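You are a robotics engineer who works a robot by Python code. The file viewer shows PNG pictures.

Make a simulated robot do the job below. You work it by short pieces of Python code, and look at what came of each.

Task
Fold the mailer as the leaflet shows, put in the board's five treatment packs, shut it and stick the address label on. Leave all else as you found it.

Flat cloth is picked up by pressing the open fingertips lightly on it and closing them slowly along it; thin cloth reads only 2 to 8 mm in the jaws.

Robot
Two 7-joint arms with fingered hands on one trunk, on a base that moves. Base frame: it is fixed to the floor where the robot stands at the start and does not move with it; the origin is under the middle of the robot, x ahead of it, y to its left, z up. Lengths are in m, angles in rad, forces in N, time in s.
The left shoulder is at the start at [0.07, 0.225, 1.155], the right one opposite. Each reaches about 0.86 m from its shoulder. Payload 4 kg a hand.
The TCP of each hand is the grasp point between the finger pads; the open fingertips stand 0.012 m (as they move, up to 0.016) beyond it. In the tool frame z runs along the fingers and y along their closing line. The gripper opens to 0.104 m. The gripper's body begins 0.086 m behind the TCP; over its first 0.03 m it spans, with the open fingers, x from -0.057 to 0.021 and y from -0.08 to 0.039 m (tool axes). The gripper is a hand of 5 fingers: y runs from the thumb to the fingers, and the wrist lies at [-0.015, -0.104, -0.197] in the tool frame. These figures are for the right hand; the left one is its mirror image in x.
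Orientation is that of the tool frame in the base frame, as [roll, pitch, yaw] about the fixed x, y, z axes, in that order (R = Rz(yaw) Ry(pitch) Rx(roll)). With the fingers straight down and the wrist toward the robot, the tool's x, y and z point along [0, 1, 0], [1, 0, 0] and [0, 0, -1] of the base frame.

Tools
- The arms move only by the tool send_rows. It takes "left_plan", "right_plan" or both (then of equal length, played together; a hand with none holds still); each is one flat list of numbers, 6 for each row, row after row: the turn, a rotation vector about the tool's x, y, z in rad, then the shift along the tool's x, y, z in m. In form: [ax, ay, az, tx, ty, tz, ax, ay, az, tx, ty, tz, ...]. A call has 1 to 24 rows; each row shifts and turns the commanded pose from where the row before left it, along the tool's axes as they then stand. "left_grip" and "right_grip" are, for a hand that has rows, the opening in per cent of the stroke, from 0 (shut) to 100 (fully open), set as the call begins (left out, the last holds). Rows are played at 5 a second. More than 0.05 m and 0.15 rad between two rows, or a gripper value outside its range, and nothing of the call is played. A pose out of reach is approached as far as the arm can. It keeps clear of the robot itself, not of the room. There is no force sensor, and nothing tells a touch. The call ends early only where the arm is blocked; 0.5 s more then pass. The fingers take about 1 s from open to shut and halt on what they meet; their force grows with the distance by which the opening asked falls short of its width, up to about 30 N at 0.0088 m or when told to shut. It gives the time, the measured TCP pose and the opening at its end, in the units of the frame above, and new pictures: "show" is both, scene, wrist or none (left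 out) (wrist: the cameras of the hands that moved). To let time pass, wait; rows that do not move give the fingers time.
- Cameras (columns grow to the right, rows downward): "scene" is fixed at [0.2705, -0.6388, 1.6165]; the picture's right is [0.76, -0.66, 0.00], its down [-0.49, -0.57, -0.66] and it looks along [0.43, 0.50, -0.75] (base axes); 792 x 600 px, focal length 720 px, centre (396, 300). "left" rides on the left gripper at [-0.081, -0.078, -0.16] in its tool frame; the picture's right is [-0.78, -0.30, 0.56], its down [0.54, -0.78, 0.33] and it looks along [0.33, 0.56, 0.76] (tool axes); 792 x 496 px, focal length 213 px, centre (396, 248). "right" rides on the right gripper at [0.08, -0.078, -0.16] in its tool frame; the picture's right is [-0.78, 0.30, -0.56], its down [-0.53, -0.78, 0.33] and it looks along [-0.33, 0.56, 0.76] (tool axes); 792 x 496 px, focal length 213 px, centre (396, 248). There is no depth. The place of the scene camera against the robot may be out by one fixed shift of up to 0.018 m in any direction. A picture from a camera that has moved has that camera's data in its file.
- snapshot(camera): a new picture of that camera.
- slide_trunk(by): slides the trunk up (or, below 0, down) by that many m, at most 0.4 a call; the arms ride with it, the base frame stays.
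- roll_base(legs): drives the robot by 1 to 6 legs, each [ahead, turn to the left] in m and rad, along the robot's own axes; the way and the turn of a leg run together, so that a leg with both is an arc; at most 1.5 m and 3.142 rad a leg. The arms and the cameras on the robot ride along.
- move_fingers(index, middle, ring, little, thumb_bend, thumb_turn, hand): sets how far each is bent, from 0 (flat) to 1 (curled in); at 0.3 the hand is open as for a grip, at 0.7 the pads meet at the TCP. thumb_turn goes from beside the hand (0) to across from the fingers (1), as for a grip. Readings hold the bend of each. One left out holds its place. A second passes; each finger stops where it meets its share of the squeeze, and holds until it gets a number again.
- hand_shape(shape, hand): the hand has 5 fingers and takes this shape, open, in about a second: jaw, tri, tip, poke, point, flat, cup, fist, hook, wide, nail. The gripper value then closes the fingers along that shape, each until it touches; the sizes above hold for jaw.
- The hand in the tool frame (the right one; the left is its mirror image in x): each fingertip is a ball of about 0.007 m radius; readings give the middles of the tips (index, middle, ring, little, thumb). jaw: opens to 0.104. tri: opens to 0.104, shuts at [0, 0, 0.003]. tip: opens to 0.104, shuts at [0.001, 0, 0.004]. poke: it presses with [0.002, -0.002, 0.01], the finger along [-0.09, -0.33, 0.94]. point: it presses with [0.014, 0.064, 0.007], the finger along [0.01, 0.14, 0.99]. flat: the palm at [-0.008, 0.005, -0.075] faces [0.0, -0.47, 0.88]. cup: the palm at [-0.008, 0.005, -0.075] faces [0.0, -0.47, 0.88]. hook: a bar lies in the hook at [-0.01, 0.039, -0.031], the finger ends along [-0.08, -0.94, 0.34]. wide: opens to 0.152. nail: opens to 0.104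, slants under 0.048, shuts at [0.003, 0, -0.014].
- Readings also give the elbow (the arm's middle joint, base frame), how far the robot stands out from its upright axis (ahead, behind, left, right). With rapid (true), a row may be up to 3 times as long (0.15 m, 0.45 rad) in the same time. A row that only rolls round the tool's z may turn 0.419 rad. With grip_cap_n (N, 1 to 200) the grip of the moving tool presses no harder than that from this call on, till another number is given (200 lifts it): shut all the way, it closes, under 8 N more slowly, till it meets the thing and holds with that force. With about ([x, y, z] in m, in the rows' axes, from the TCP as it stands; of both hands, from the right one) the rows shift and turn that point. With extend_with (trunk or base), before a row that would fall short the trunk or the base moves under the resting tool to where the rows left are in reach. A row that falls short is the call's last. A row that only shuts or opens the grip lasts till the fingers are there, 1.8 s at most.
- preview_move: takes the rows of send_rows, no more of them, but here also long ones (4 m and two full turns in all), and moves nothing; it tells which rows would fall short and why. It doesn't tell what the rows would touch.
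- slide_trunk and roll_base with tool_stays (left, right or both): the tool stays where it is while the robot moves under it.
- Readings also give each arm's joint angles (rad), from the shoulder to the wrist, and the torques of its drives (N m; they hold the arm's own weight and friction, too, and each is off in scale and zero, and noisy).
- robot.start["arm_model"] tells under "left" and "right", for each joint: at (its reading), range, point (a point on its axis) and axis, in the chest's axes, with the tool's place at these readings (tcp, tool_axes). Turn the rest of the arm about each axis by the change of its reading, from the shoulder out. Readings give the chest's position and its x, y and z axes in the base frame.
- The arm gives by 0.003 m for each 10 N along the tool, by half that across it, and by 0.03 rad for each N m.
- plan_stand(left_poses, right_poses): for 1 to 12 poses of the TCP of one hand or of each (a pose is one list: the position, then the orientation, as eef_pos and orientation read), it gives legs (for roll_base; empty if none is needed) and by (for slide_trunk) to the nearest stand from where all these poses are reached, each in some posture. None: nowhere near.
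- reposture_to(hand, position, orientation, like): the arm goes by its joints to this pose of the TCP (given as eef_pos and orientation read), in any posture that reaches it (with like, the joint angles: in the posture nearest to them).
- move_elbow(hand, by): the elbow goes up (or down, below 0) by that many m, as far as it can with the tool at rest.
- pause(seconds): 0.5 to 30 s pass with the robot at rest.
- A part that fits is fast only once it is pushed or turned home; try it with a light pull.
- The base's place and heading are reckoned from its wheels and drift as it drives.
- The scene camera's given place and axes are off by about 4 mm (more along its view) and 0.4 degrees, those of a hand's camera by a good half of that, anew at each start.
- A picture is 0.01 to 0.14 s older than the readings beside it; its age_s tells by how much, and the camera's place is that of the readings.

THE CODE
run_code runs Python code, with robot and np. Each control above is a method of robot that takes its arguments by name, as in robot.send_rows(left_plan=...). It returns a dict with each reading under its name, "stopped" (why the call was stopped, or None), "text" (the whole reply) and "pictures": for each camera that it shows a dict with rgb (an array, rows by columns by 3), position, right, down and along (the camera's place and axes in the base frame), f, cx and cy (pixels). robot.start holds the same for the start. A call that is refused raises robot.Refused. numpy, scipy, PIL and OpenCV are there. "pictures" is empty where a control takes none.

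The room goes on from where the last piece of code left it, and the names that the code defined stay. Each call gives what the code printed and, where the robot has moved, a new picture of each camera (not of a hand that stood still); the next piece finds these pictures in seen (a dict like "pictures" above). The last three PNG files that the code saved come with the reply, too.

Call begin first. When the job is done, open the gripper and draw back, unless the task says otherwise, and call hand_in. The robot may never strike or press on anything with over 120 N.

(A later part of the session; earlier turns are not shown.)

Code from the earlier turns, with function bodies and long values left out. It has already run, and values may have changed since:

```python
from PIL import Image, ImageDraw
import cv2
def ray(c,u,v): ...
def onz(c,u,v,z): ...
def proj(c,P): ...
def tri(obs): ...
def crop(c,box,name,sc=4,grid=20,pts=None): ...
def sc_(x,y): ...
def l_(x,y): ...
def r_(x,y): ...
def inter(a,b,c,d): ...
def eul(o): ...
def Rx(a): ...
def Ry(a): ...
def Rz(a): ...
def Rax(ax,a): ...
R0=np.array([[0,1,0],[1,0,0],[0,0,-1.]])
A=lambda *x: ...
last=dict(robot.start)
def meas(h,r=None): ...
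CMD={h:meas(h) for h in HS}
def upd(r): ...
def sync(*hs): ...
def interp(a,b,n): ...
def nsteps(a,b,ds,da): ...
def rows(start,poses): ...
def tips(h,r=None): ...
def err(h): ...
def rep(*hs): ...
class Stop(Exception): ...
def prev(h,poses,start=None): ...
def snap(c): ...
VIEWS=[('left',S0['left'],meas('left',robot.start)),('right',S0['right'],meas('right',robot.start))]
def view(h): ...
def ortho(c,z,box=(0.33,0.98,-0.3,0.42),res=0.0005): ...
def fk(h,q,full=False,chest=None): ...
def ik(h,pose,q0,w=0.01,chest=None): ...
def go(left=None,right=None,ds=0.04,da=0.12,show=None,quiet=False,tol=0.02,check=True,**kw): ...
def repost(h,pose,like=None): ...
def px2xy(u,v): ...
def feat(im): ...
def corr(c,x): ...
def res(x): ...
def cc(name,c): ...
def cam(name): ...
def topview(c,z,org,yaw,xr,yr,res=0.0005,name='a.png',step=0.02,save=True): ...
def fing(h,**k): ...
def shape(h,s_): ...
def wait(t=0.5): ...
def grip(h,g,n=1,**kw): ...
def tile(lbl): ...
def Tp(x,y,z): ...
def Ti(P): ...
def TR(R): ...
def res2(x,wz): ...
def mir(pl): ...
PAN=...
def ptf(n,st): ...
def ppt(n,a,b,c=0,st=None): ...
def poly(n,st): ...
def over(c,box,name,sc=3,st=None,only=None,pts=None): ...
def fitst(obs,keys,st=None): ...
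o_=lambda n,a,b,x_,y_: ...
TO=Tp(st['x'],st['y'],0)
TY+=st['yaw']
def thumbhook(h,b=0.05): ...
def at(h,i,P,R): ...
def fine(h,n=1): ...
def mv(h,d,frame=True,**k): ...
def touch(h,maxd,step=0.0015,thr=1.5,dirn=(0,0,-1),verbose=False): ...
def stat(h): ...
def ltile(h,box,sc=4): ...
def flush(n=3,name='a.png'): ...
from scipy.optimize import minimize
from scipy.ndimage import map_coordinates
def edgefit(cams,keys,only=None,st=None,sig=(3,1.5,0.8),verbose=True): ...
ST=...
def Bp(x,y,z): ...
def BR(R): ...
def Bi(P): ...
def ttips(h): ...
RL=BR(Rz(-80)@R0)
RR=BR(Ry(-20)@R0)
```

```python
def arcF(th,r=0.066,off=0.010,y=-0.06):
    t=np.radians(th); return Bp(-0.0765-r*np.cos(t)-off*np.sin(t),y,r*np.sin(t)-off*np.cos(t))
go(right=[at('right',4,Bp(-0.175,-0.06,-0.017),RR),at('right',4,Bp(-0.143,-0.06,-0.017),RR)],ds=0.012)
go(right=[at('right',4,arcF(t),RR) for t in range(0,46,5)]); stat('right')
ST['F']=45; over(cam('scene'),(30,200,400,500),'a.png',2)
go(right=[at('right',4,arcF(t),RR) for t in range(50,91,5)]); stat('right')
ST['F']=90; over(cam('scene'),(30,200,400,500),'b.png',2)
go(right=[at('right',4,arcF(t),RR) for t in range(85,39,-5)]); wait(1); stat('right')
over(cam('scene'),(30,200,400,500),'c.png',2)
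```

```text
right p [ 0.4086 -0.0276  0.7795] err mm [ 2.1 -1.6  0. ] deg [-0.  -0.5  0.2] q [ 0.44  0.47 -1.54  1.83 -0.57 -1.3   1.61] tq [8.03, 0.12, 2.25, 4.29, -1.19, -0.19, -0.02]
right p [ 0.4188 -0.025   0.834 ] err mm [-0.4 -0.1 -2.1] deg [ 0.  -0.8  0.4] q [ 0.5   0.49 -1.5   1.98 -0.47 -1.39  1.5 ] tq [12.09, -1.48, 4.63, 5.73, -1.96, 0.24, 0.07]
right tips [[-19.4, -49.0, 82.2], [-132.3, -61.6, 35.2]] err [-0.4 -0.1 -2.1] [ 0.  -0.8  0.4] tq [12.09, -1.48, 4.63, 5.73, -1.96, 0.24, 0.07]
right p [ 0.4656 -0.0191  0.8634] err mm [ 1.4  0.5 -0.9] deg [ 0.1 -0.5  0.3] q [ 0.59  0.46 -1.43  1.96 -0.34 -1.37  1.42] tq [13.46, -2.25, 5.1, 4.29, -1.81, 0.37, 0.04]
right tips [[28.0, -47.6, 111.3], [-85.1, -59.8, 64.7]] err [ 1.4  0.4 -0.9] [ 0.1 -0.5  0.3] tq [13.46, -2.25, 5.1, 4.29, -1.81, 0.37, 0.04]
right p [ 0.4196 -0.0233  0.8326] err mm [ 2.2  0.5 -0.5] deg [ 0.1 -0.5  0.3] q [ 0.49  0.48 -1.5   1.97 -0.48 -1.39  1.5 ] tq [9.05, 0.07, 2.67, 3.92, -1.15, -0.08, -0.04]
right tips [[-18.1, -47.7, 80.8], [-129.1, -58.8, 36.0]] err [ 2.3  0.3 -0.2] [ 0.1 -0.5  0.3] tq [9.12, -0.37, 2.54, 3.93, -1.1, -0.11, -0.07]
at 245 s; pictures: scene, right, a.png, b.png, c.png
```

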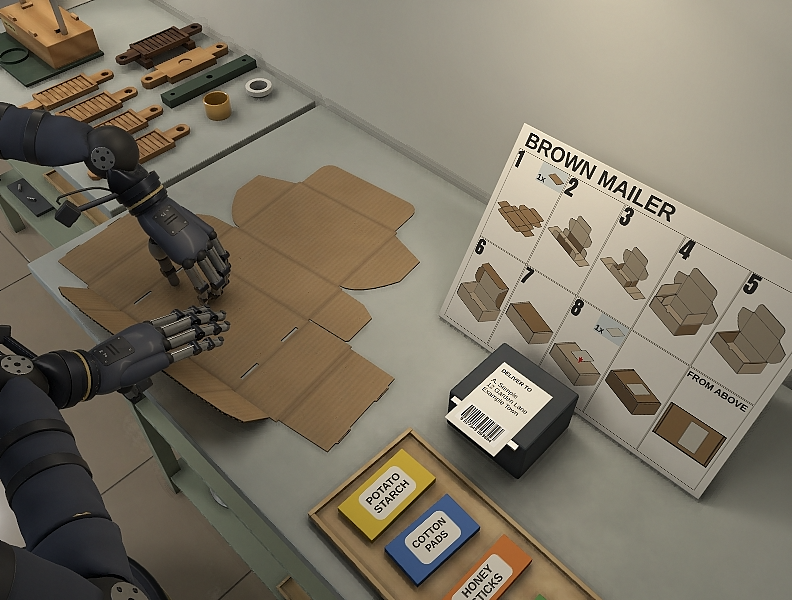

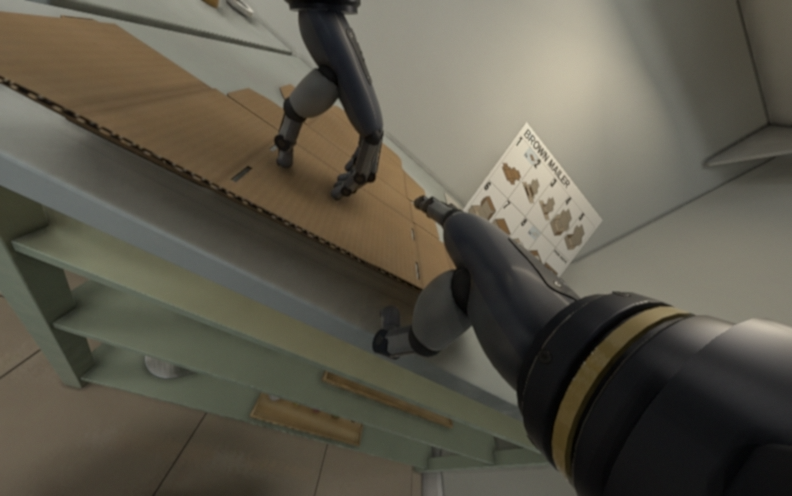

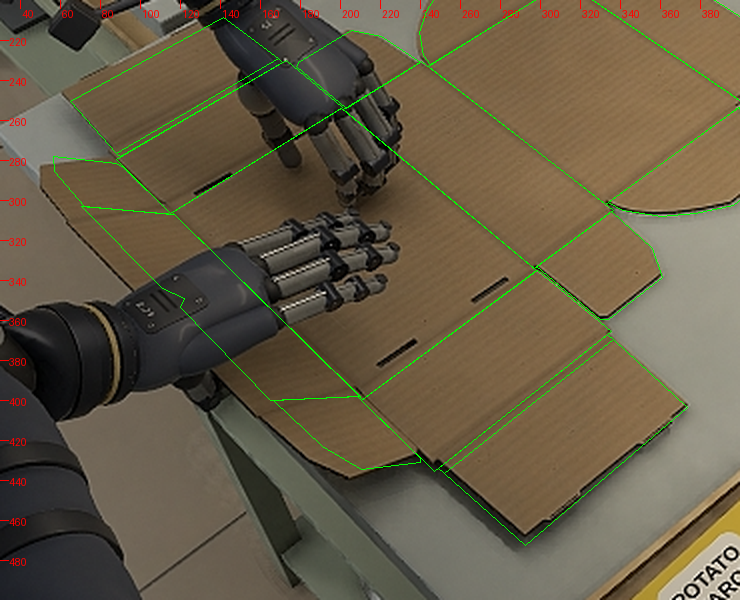

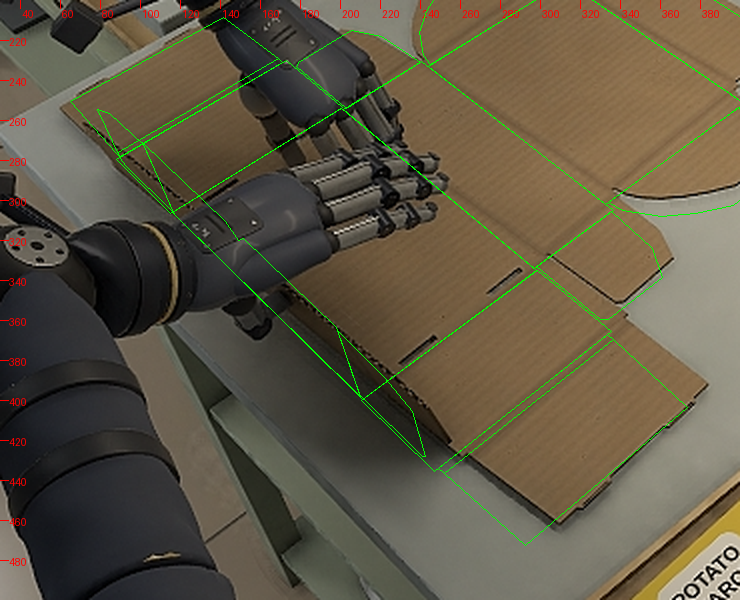

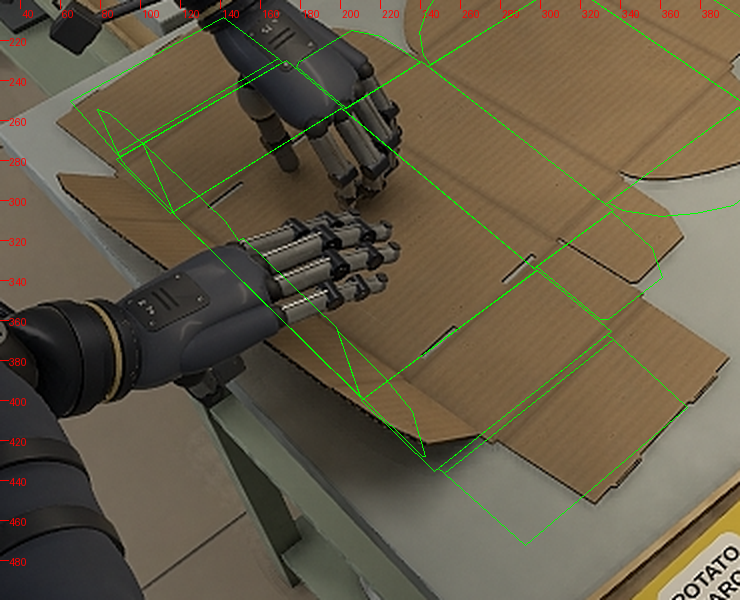

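```python
c1=cam('scene');c2=cam('left');c3=cam('right')
ST.update(F=45,yaw=8,x=-0.018,y=0.0)
ST=edgefit([c1],['x','y','yaw'],only=['base','B','lid','tuck','dL','dR','eBR','eBL','SR','IR','SL','IL'],sig=(10,6,3,1.5))
ST=edgefit([c1,c2],['F'],sig=(8,4,1.5))
ST=edgefit([c1,c2],['x','y','yaw','F','SR','SL','B'],sig=(1.5,0.8))
over(c1,(30,150,460,500),'a.png',3); over(c2,(300,0,792,496),'b.png',2)
```

```text
{'x': -0.0178, 'y': -0.0028, 'yaw': 7.3}
{'F': 45.0}
{'x': -0.0173, 'y': -0.002, 'yaw': 7.3, 'F': 44.5, 'SR': -0.1, 'SL': 1.4, 'B': -0.2}
at 245 s; pictures: a.png, b.png
```

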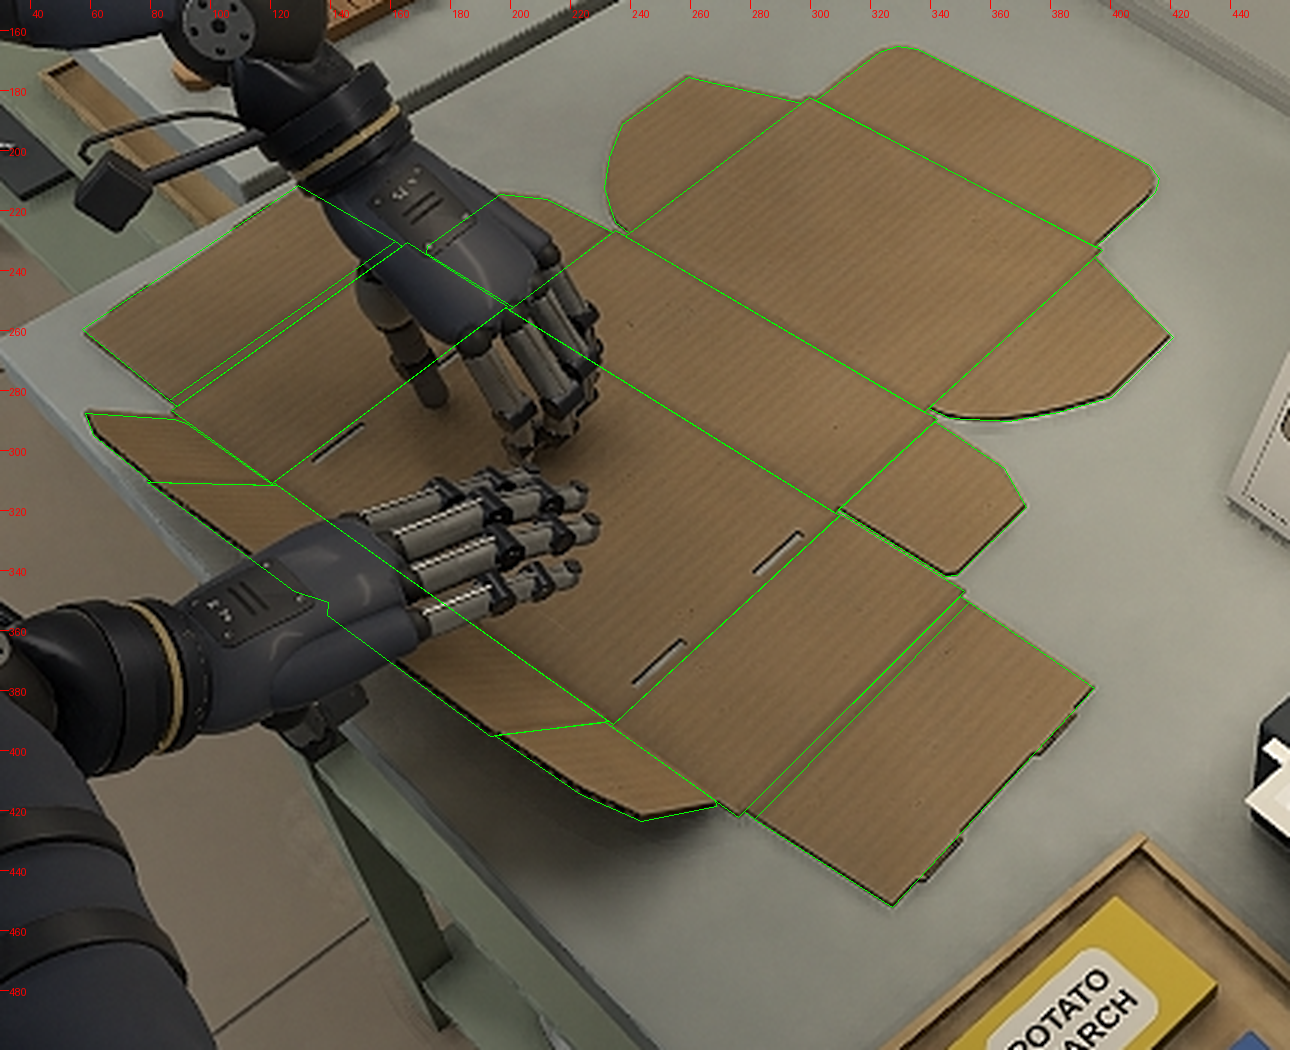

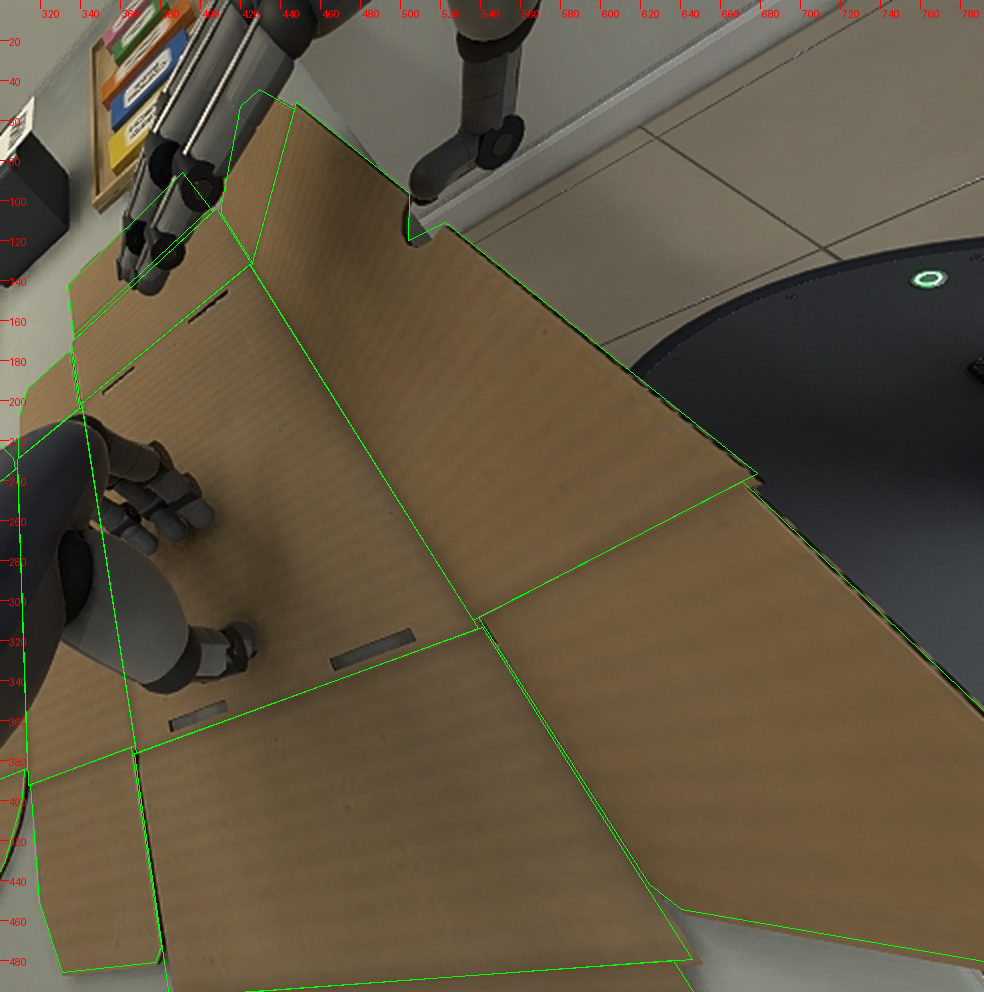

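```python
mv('right',(-0.03,-0.02,0.0),quiet=True); mv('right',(-0.02,-0.05,0.05),quiet=True)
shape('right','point')
mv('left',(0,0,0.025),quiet=True); grip('left',100)
RL=BR(Rz(-90)@R0)
go(left=(Bp(0.002,0.0,0.03),RL)); fine('left'); go(left=(Bp(0.002,0.0,0.005),RL),ds=0.005); wait(0.5); stat('left'); print(ttips('left').tolist())
wait(1); print(last['right_fingertips'])
RR=BR(Rz(15)@Ry(-40)@R0)
go(right=at('right',0,Bp(-0.16,-0.02,0.04),RR)); fine('right'); print(ttips('right').tolist())
```

```text
left p [0.5309 0.0437 0.833 ] err mm [3.6 0.5 2.5] deg [0.1 0.  0.1] q [ 0.88  0.49 -1.25  1.38  1.38 -0.88 -0.69] tq [16.14, 1.7, 5.33, 3.75, 0.02, 0.96, -0.05]
left p [0.5254 0.0408 0.8123] err mm [-1.9 -2.4  6.8] deg [-1.2 -0.9  0.4] q [ 0.84  0.48 -1.25  1.34  1.38 -0.83 -0.74] tq [9.71, 1.63, 1.35, 1.7, -0.43, 0.01, -0.05]
left tips [[-6.0, -60.9, 10.9], [-0.5, 57.9, 8.9]] err [-2.  -1.9  7.2] [-1.3 -0.9  0.5] tq [9.81, 1.39, 0.66, 1.81, -0.45, 0.06, -0.06]
[[-6.0, -60.9, 10.9], [11.2, -59.1, 9.6], [28.5, -61.8, 13.9], [43.0, -55.0, 30.5], [-0.5, 57.9, 8.9]]
[[0.0145, 0.0616, -0.0003], [-0.0101, -0.0073, -0.0568], [-0.0255, -0.0104, -0.0613], [-0.037, -0.0087, -0.0667], [0.0179, 0.0309, -0.0273]]
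right p [ 0.3405 -0.0459  0.7991] err mm [ 2.5 -1.  -1.6] deg [-0.2 -0.5  0.2] q [ 0.35  0.72 -1.71  1.88 -1.28 -1.04  1.94] tq [6.12, 3.14, 1.09, 4.08, -0.92, -0.65, -0.12]
[[-161.8, -20.5, 39.8], [-241.3, -67.6, 38.5], [-243.4, -83.8, 41.4], [-241.5, -95.5, 45.1], [-202.1, -27.9, 40.6]]
at 263 s; pictures: scene, right, left
```

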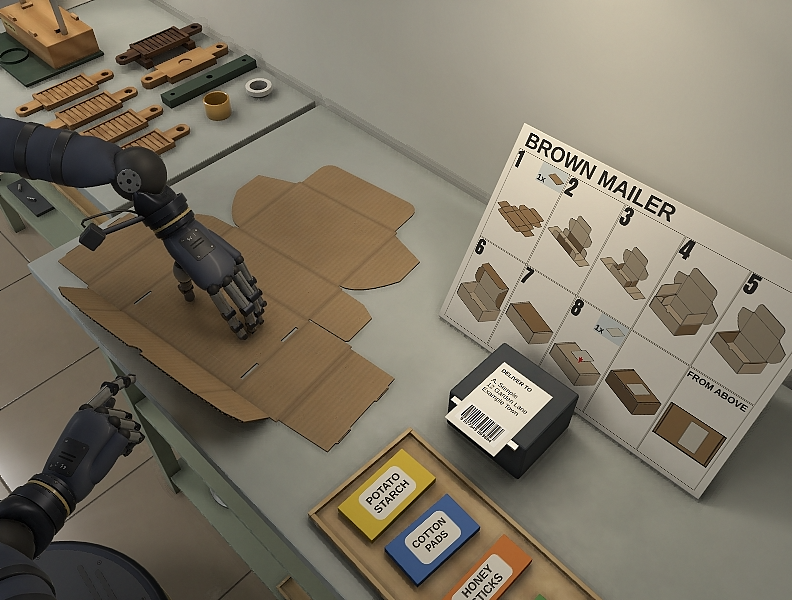

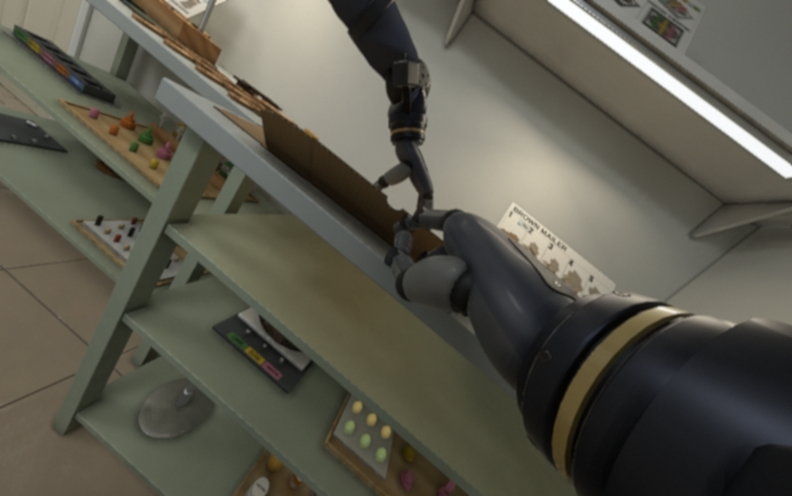

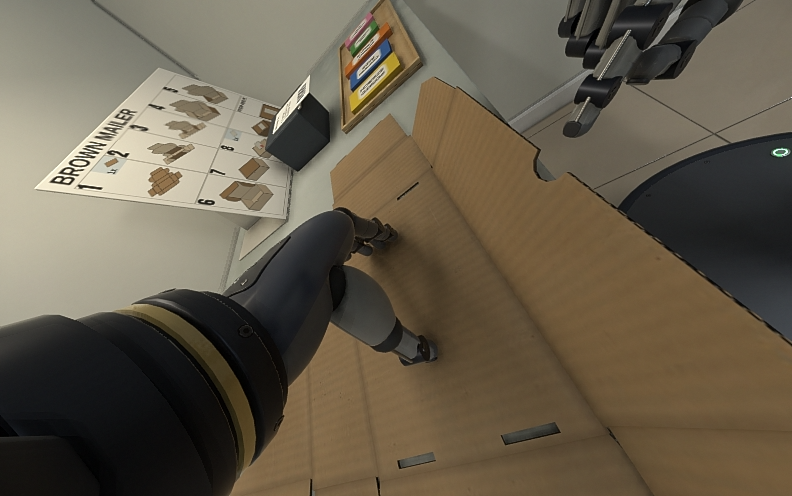

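```python
mv('left',(0,0,-0.002),quiet=True)
tipR=np.array(last['right_fingertips'][0])
def atv(v,P,R): return (np.array(P)-R@v,R)
def RRf(t): return BR(Rz(15)@Ry(-40+max(0,t-60)*0.4)@R0)
go(right=[atv(tipR,arcF(t,0.062,y=-0.022),RRf(t)) for t in range(30,106,5)],quiet=True); stat('right'); print(last['right_fingertips'][0])
ST['F']=103
c1=cam('scene');c2=cam('left'); ST=edgefit([c1,c2],['x','y','yaw','F'],sig=(4,1.5,0.8)); over(c2,(300,0,792,496),'a.png',2)
go(right=[atv(tipR,arcF(t,0.062,y=-0.022),RRf(t)) for t in range(100,54,-5)],quiet=True); wait(1); stat('right')
ST['F']=77
c1=cam('scene');c2=cam('left'); ST=edgefit([c1,c2],['F'],sig=(8,4));ST=edgefit([c1,c2],['x','y','yaw','F'],sig=(3,1.5,0.8)); over(c2,(300,0,792,496),'b.png',2)
```

```text
right tips [[-69.6, -22.5, 65.3], [-110.9, -29.6, 77.2]] err [-2.5 -1.1  1.2] [ 0.1 -0.  -0.1] tq [11.4, 1.37, 4.79, 3.19, -1.14, -0.26, -0.06]
[0.0141, 0.0651, -0.0006]
{'x': -0.0181, 'y': -0.0026, 'yaw': 7.4, 'F': 107.1}
right tips [[-121.8, -23.5, 45.7], [-162.6, -30.1, 46.1]] err [-1.9 -1.   0.1] [0.  0.2 0.3] tq [6.77, 2.17, 1.68, 4.05, -0.91, -0.61, -0.07]
{'F': 73.3}
{'x': -0.0178, 'y': -0.0031, 'yaw': 7.5, 'F': 74.1}
at 276 s; pictures: scene, right, a.png, b.png
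```

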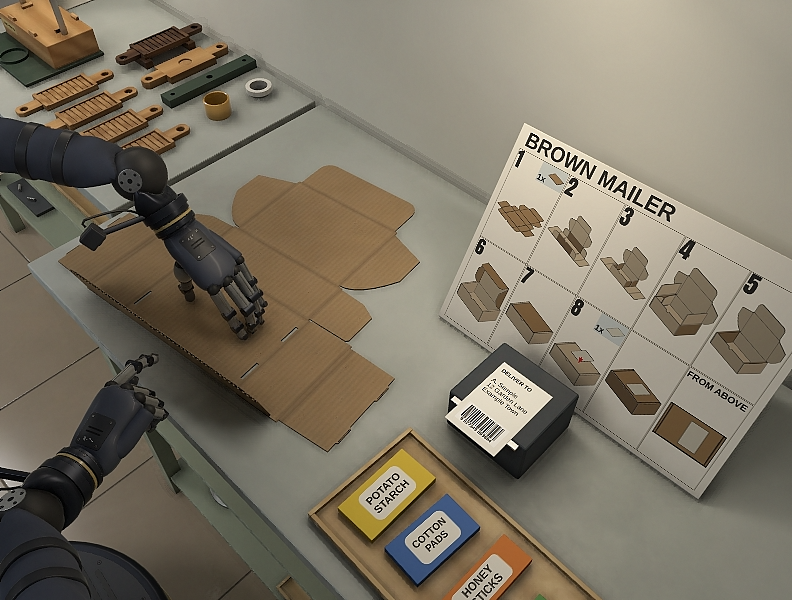

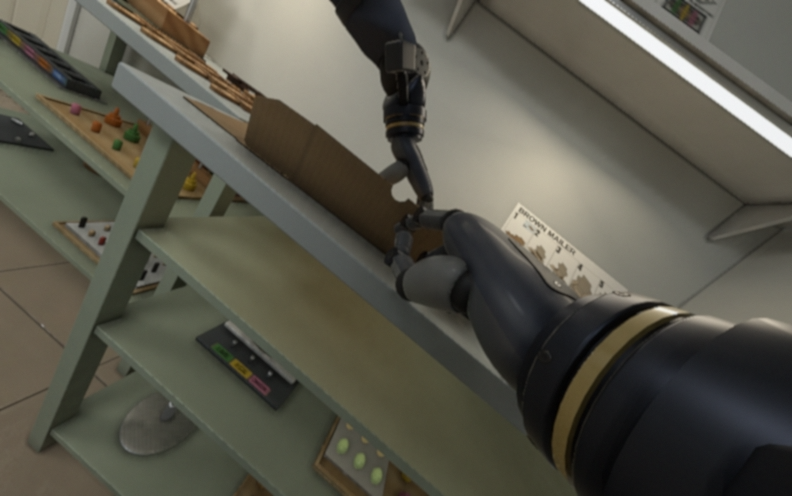

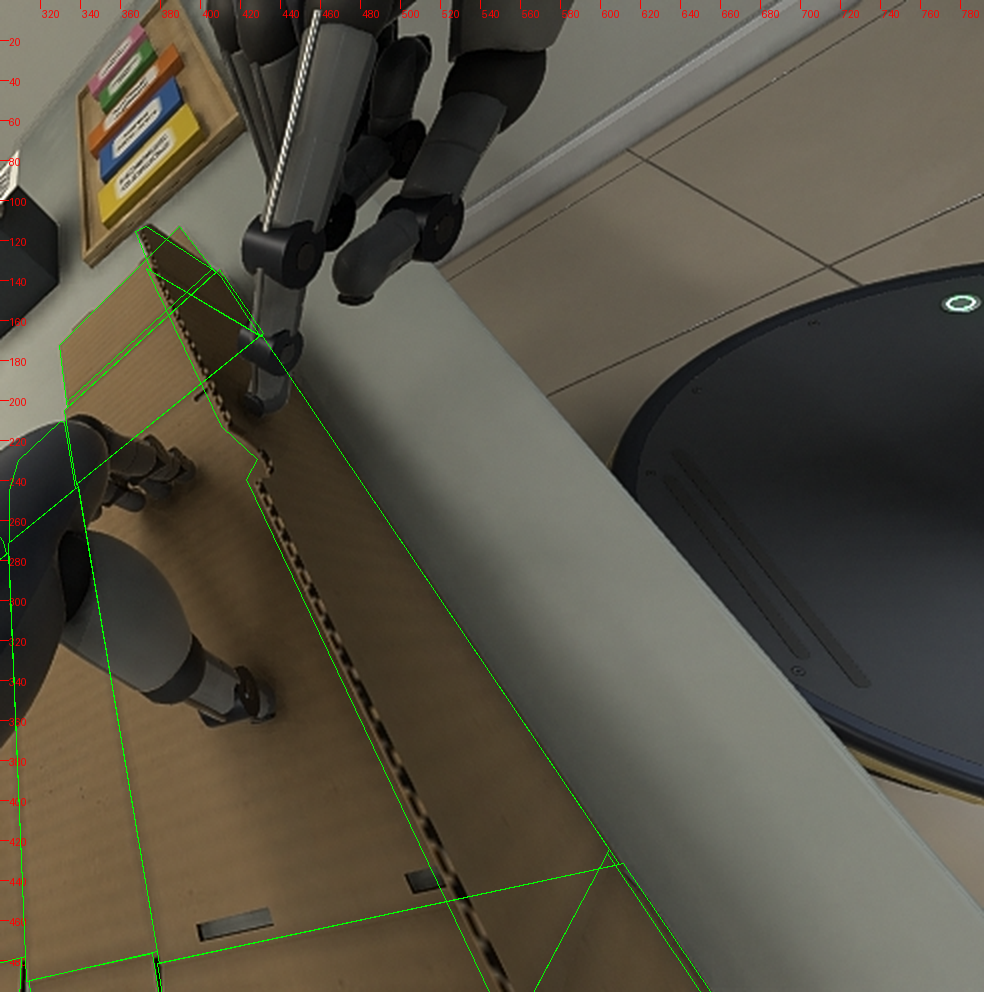

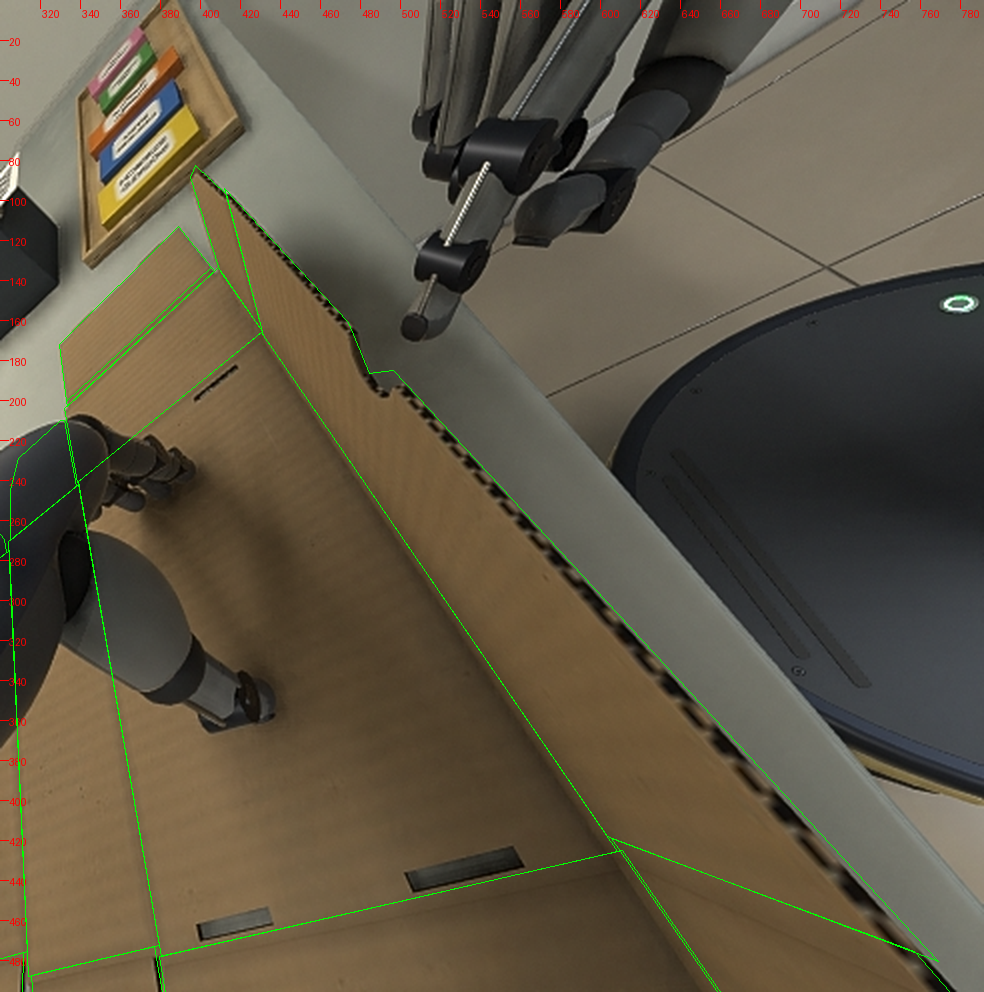

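```python
go(right=[atv(tipR,arcF(t,0.062,y=-0.022),RRf(t)) for t in list(range(60,116,5))+[116]],quiet=True); stat('right'); wait(2)
ST['F']=116; c2=cam('left'); over(c2,(300,50,700,496),'a.png',2)
go(right=[atv(tipR,arcF(t,0.062,y=-0.022),RRf(t)) for t in range(110,64,-5)],quiet=True); wait(1); stat('right')
ST['F']=88
c1=cam('scene');c2=cam('left'); over(c2,(300,50,700,496),'b.png',2); over(c1,(50,240,320,440),'c.png',3)
```

```text
right tips [[-59.0, -19.3, 63.5], [-97.8, -26.2, 78.8]] err [-2.5  1.7  2.2] [-0.  -0.2  0.4] tq [12.16, 1.34, 4.91, 2.94, -1.21, -0.18, -0.04]
right tips [[-113.5, -23.3, 53.0], [-153.8, -28.7, 55.6]] err [-1.7  0.4  1.2] [0.1 0.1 0.3] tq [7.07, 2.62, 1.99, 4.22, -0.92, -0.5, -0.09]
at 288 s; pictures: scene, right, a.png, b.png, c.png
```

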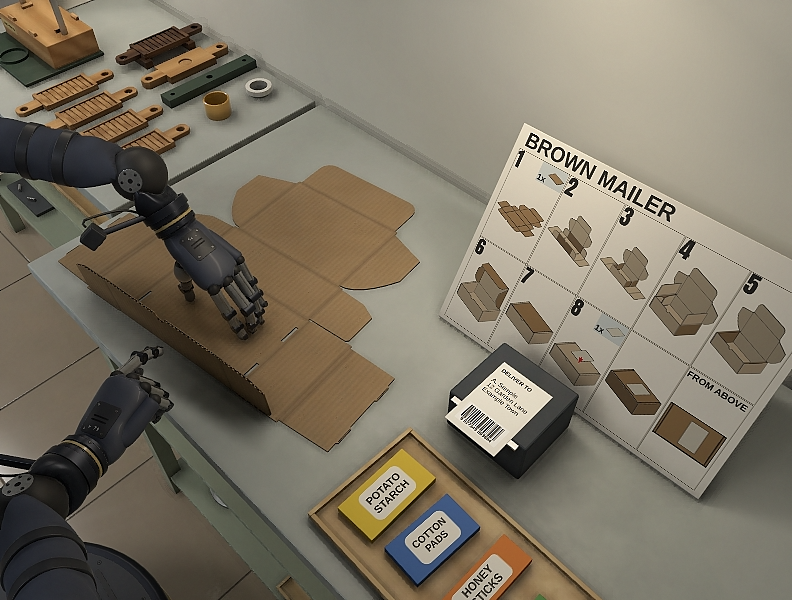

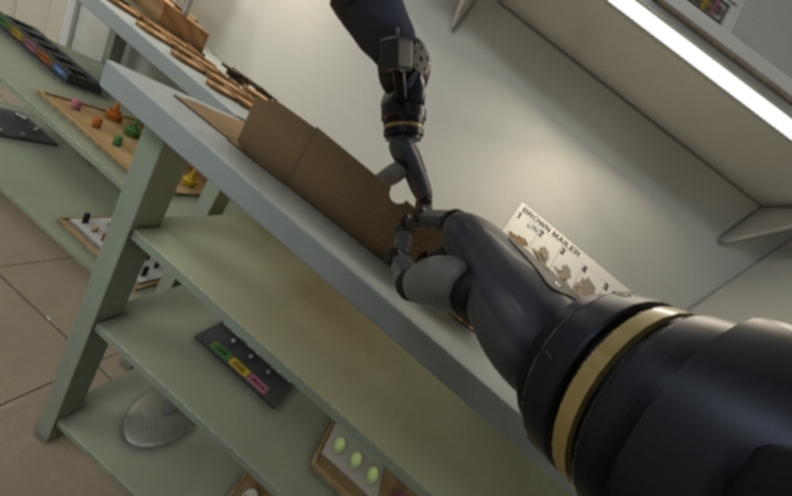

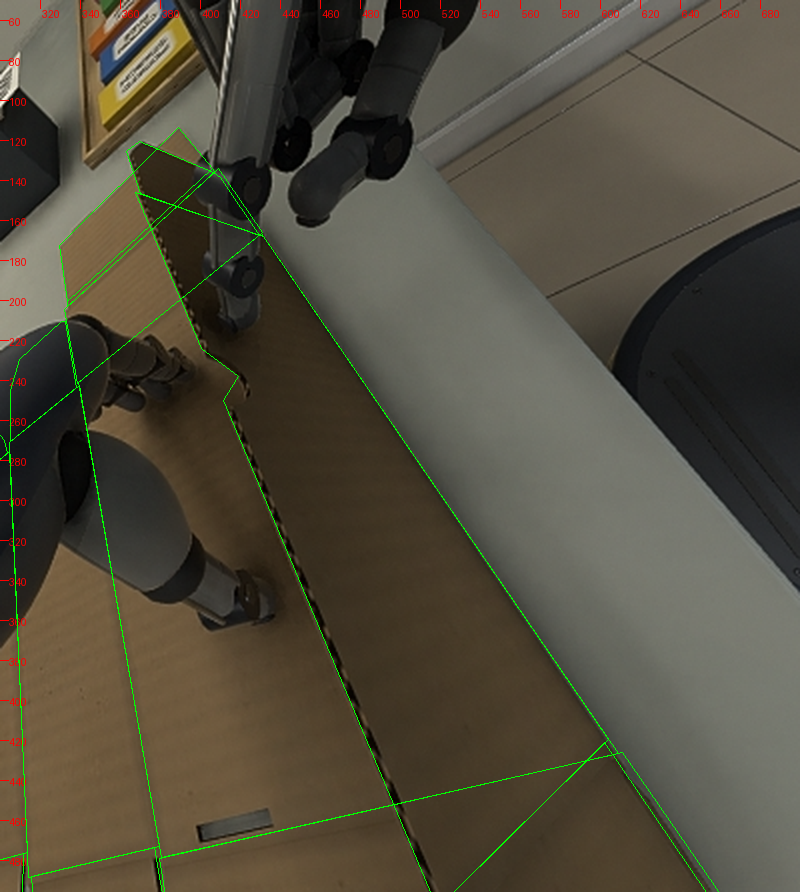

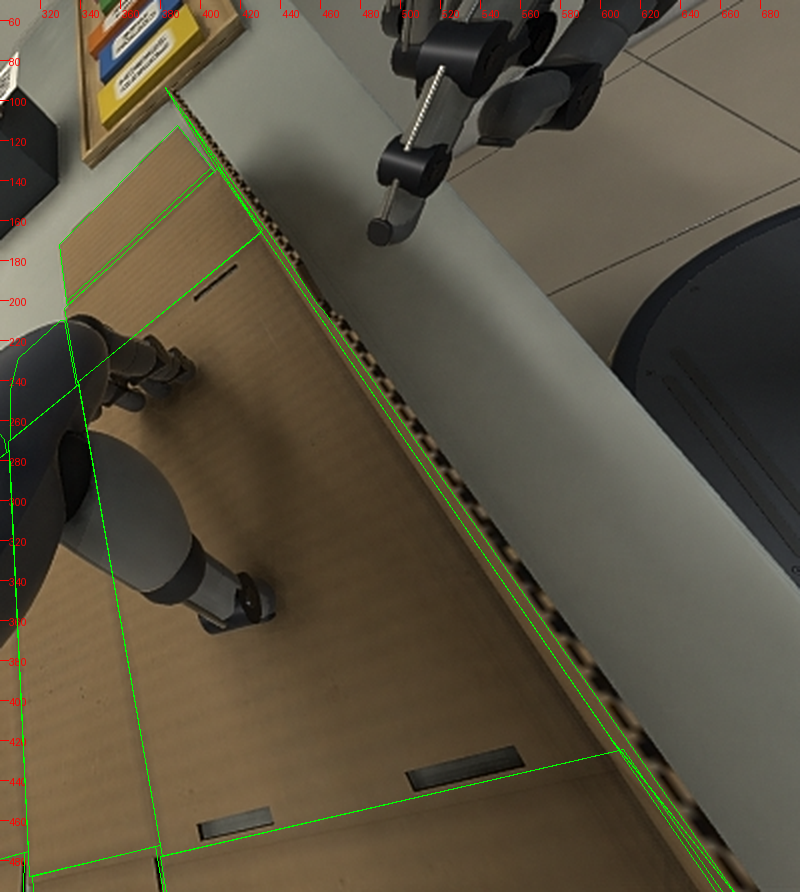

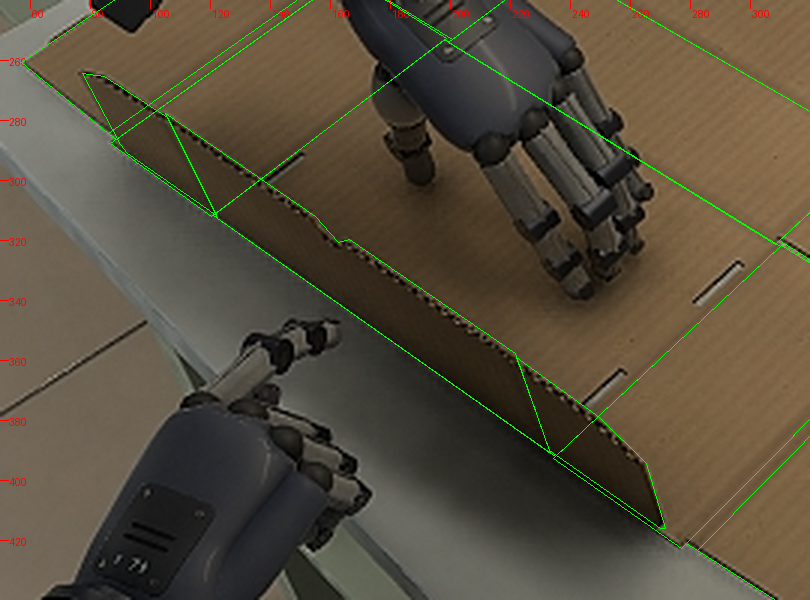

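```python
ST['F']=86.5
mv('right',(-0.03,-0.03,0.06),quiet=True)
mv('left',(0,0,0.12),quiet=True)
v6=cc('left',VIEWS[6][1]) if False else None
cL=cam('left'); cS=cam('scene')
a=topview(cS,0.7975,TO,TY,(-0.22,0.5),(-0.75,0.65),0.001,step=0.05,save=False)
b=topview(cc('right',VIEWS[10][1]),0.7975,TO,TY,(-0.22,0.5),(-0.75,0.65),0.001,step=0.05,save=False)
Image.fromarray(np.vstack([np.array(a),np.array(b)])).save('a.png')
```

```text
at 293 s; pictures: scene, right, left, a.png
```

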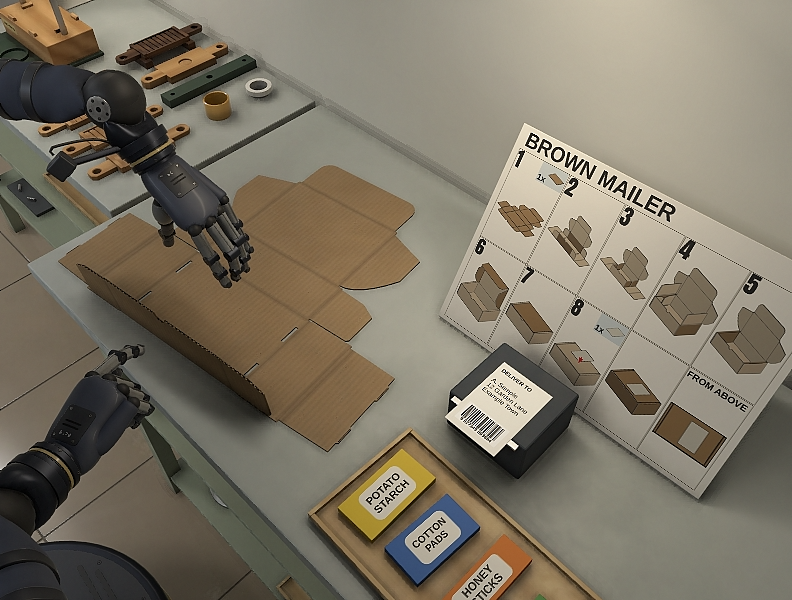

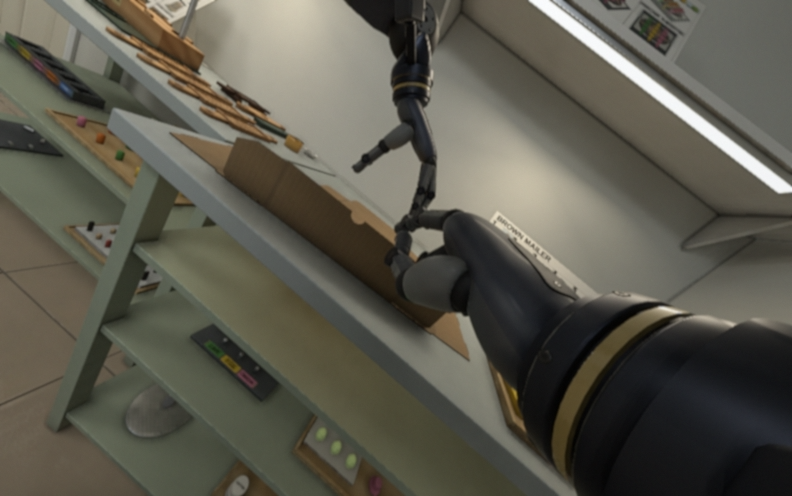

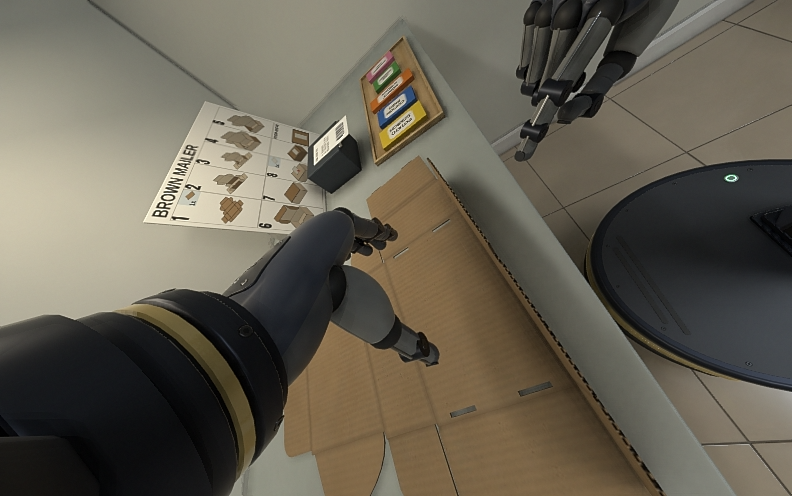

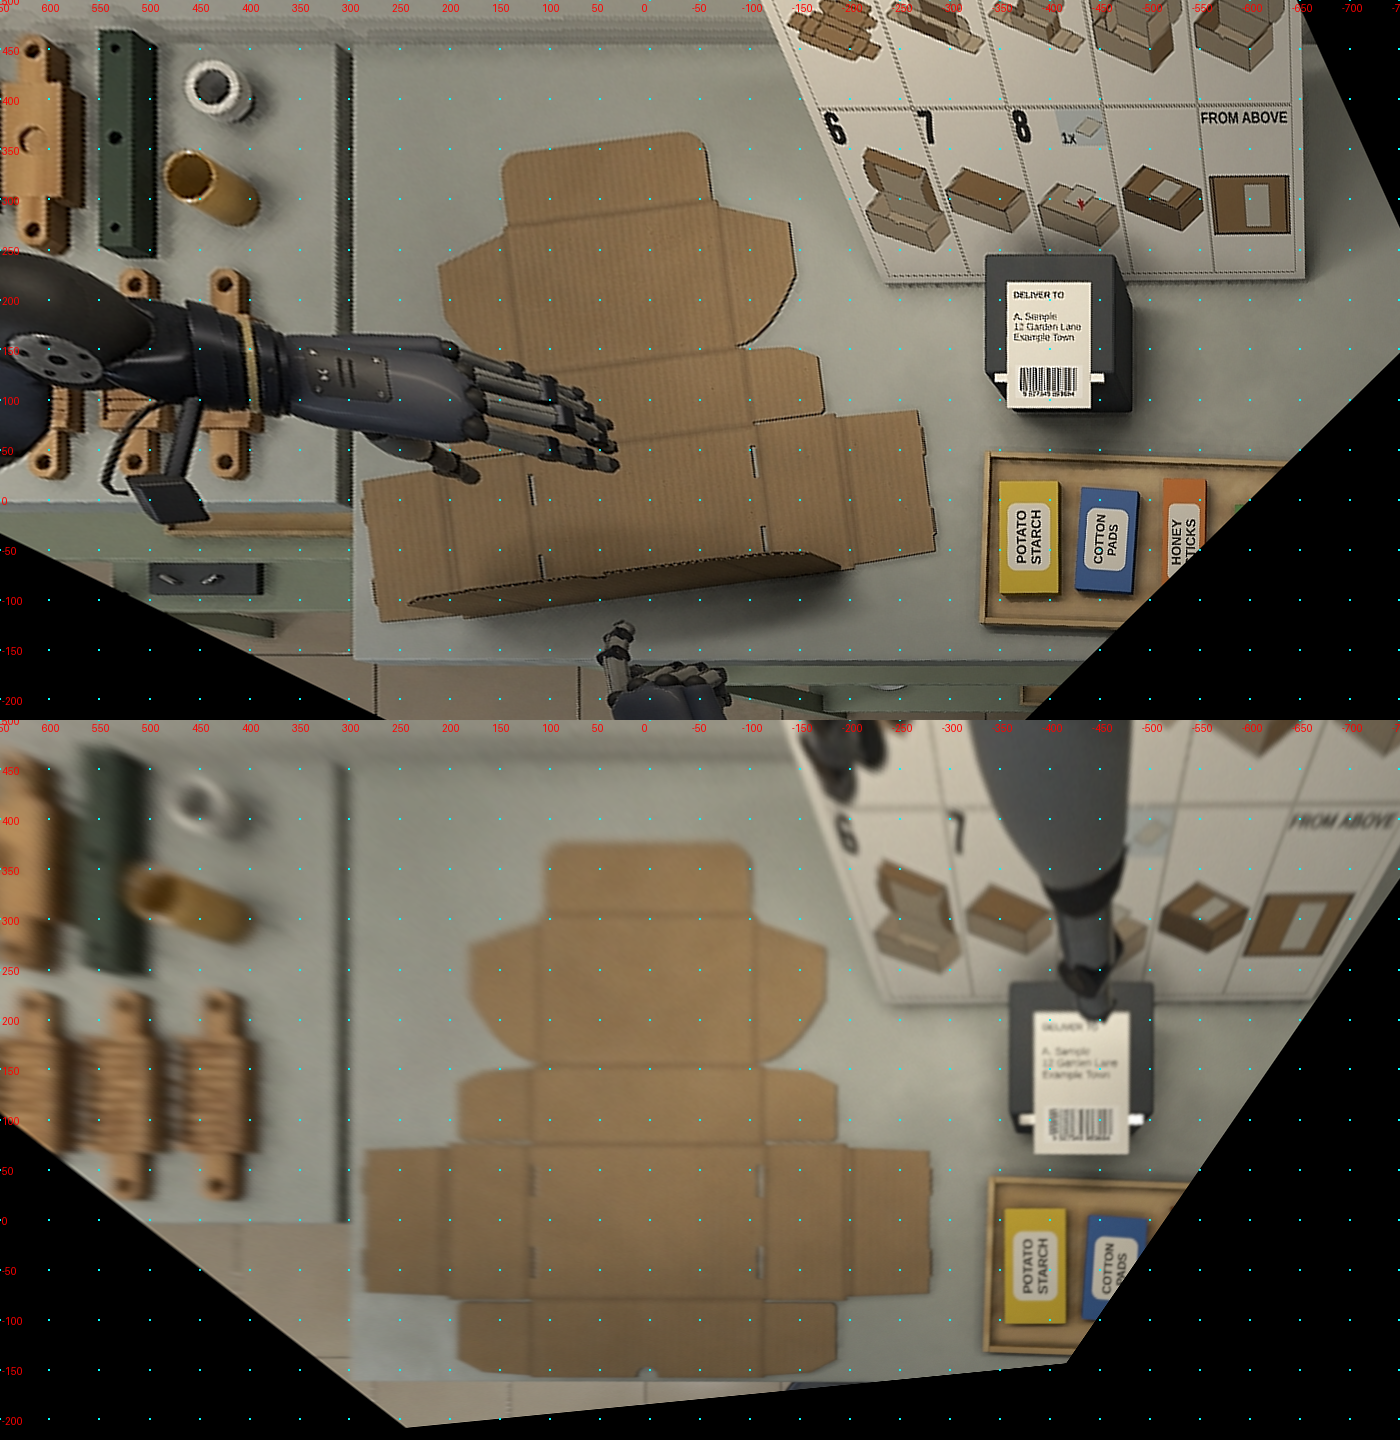

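```python
def unit(v): v=np.array(v,float); return v/np.linalg.norm(v)
def frame(a,b): a=unit(a); b=unit(np.array(b)-a*(a@np.array(b))); return np.array([a,b,np.cross(a,b)]).T
def orient(dt,nt,dw,nw): return frame(dw,nw)@frame(dt,nt).T
FD=(0,0.883,0.47); FN=(0,-0.47,0.883)
flatL=A(0.011,0.104,-0.018)
def sweepB(th,st,r=0.118,y=0.085,beta=12,pitch=None,off=0.011):
    s2=dict(st);s2['B']=th; R,t=ptf('B',s2)
    pitch=np.interp(th,[0,10,50,90],[12,12,-8,-12]) if pitch is None else pitch
    b=np.radians(beta);p=np.radians(pitch)
    d=A(np.sin(b)*np.cos(p),-np.cos(b)*np.cos(p),-np.sin(p))
    Q=R@orient(FD,FN,d,(0,0,1)); P=t+R@A(0.0765+r,y,-off)
    return atv(flatL,P,Q)
SN=dict(ST);SN.update(x=-0.055,y=-0.02,yaw=10)
def ikpath(h,poses,q0,cz,pr=True):
    q=np.array(q0,float);out=[]
    for ps in poses:
        q,e=ik(h,ps,q,chest=A(0,0,cz)); out.append(q)
        if pr:
            pts=fk(h,q,True,chest=A(0,0,cz))[2]; print(q.round(2),round(e,3),'elbow',pts[3].round(2),'wrist',pts[5].round(2))
    return out
for cz in (1.275,1.17):
  for q0 in ([0.8,0.6,-1.0,1.2,0.5,-1.0,-2.5],[0.8,0.6,-0.5,1.2,-1.5,1.0,0]):
    print(cz); ikpath('left',[sweepB(t,SN) for t in (8,30,60,90,120)],q0,cz)
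```

```text
1.275
[ 0.74  0.32 -1.24  0.13  0.17  1.52 -2.48] 0.305 elbow [0.29 0.31 1.04] wrist [0.5  0.39 0.83]
[ 0.72  0.32 -1.01  0.13 -0.04  1.73 -2.81] 0.521 elbow [0.29 0.31 1.04] wrist [0.49 0.39 0.82]
[ 0.59  0.25  0.19  0.46 -1.29  1.96 -2.95] 0.835 elbow [0.26 0.31 1.02] wrist [0.51 0.4  0.86]
[ 0.4   0.27  0.14  1.02 -1.37  1.96 -2.95] 1.219 elbow [0.21 0.32 0.99] wrist [0.51 0.4  0.94]
[ 0.28  0.4  -0.04  1.53 -1.57  1.83 -2.95] 1.752 elbow [0.17 0.35 0.99] wrist [0.48 0.35 1.04]
1.275
[ 0.7   0.26 -0.03  0.13 -1.03  1.55 -2.41] 0.305 elbow [0.29 0.31 1.04] wrist [0.5  0.39 0.83]
[ 0.69  0.26  0.03  0.13 -1.06  1.77 -2.76] 0.521 elbow [0.29 0.31 1.04] wrist [0.49 0.39 0.82]
[ 0.59  0.25  0.19  0.46 -1.29  1.96 -2.95] 0.835 elbow [0.26 0.31 1.02] wrist [0.51 0.4  0.86]
[ 0.4   0.27  0.14  1.02 -1.37  1.96 -2.95] 1.219 elbow [0.21 0.32 0.99] wrist [0.51 0.4  0.94]
[ 0.28  0.4  -0.04  1.53 -1.57  1.83 -2.95] 1.752 elbow [0.17 0.35 0.99] wrist [0.48 0.35 1.04]
1.17
[ 0.77  0.59 -1.21  0.67  0.17  1.32 -2.42] 0.0 elbow [0.27 0.39 0.97] wrist [0.53 0.4  0.79]
[ 0.86  0.33 -1.19  0.13  0.14  1.85 -2.73] 0.038 elbow [0.32 0.31 0.97] wrist [0.55 0.4  0.78]
[ 0.71  0.35 -0.27  0.49 -0.79  1.96 -2.95] 0.331 elbow [0.29 0.33 0.95] wrist [0.56 0.4  0.82]
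[ 0.5   0.34  0.03  1.07 -1.14  1.96 -2.95] 0.692 elbow [0.24 0.33 0.91] wrist [0.54 0.4  0.9 ]
[ 0.37  0.35  0.08  1.56 -1.4   1.96 -2.95] 1.215 elbow [0.2  0.34 0.89] wrist [0.49 0.37 0.99]
1.17
[ 0.55  0.28  0.06  0.67 -1.06  1.49 -2.06] 0.0 elbow [0.25 0.32 0.91] wrist [0.53 0.4  0.79]
[ 0.82  0.27  0.05  0.13 -1.07  1.88 -2.66] 0.038 elbow [0.32 0.31 0.97] wrist [0.55 0.4  0.78]
[ 0.71  0.35 -0.27  0.49 -0.79  1.96 -2.95] 0.331 elbow [0.29 0.33 0.95] wrist [0.56 0.4  0.82]
[ 0.5   0.34  0.03  1.07 -1.14  1.96 -2.95] 0.692 elbow [0.24 0.33 0.91] wrist [0.54 0.4  0.9 ]
[ 0.37  0.35  0.08  1.56 -1.4   1.96 -2.95] 1.215 elbow [0.2  0.34 0.89] wrist [0.49 0.37 0.99]
at 293 s; pictures: none, as the robot has not moved
```

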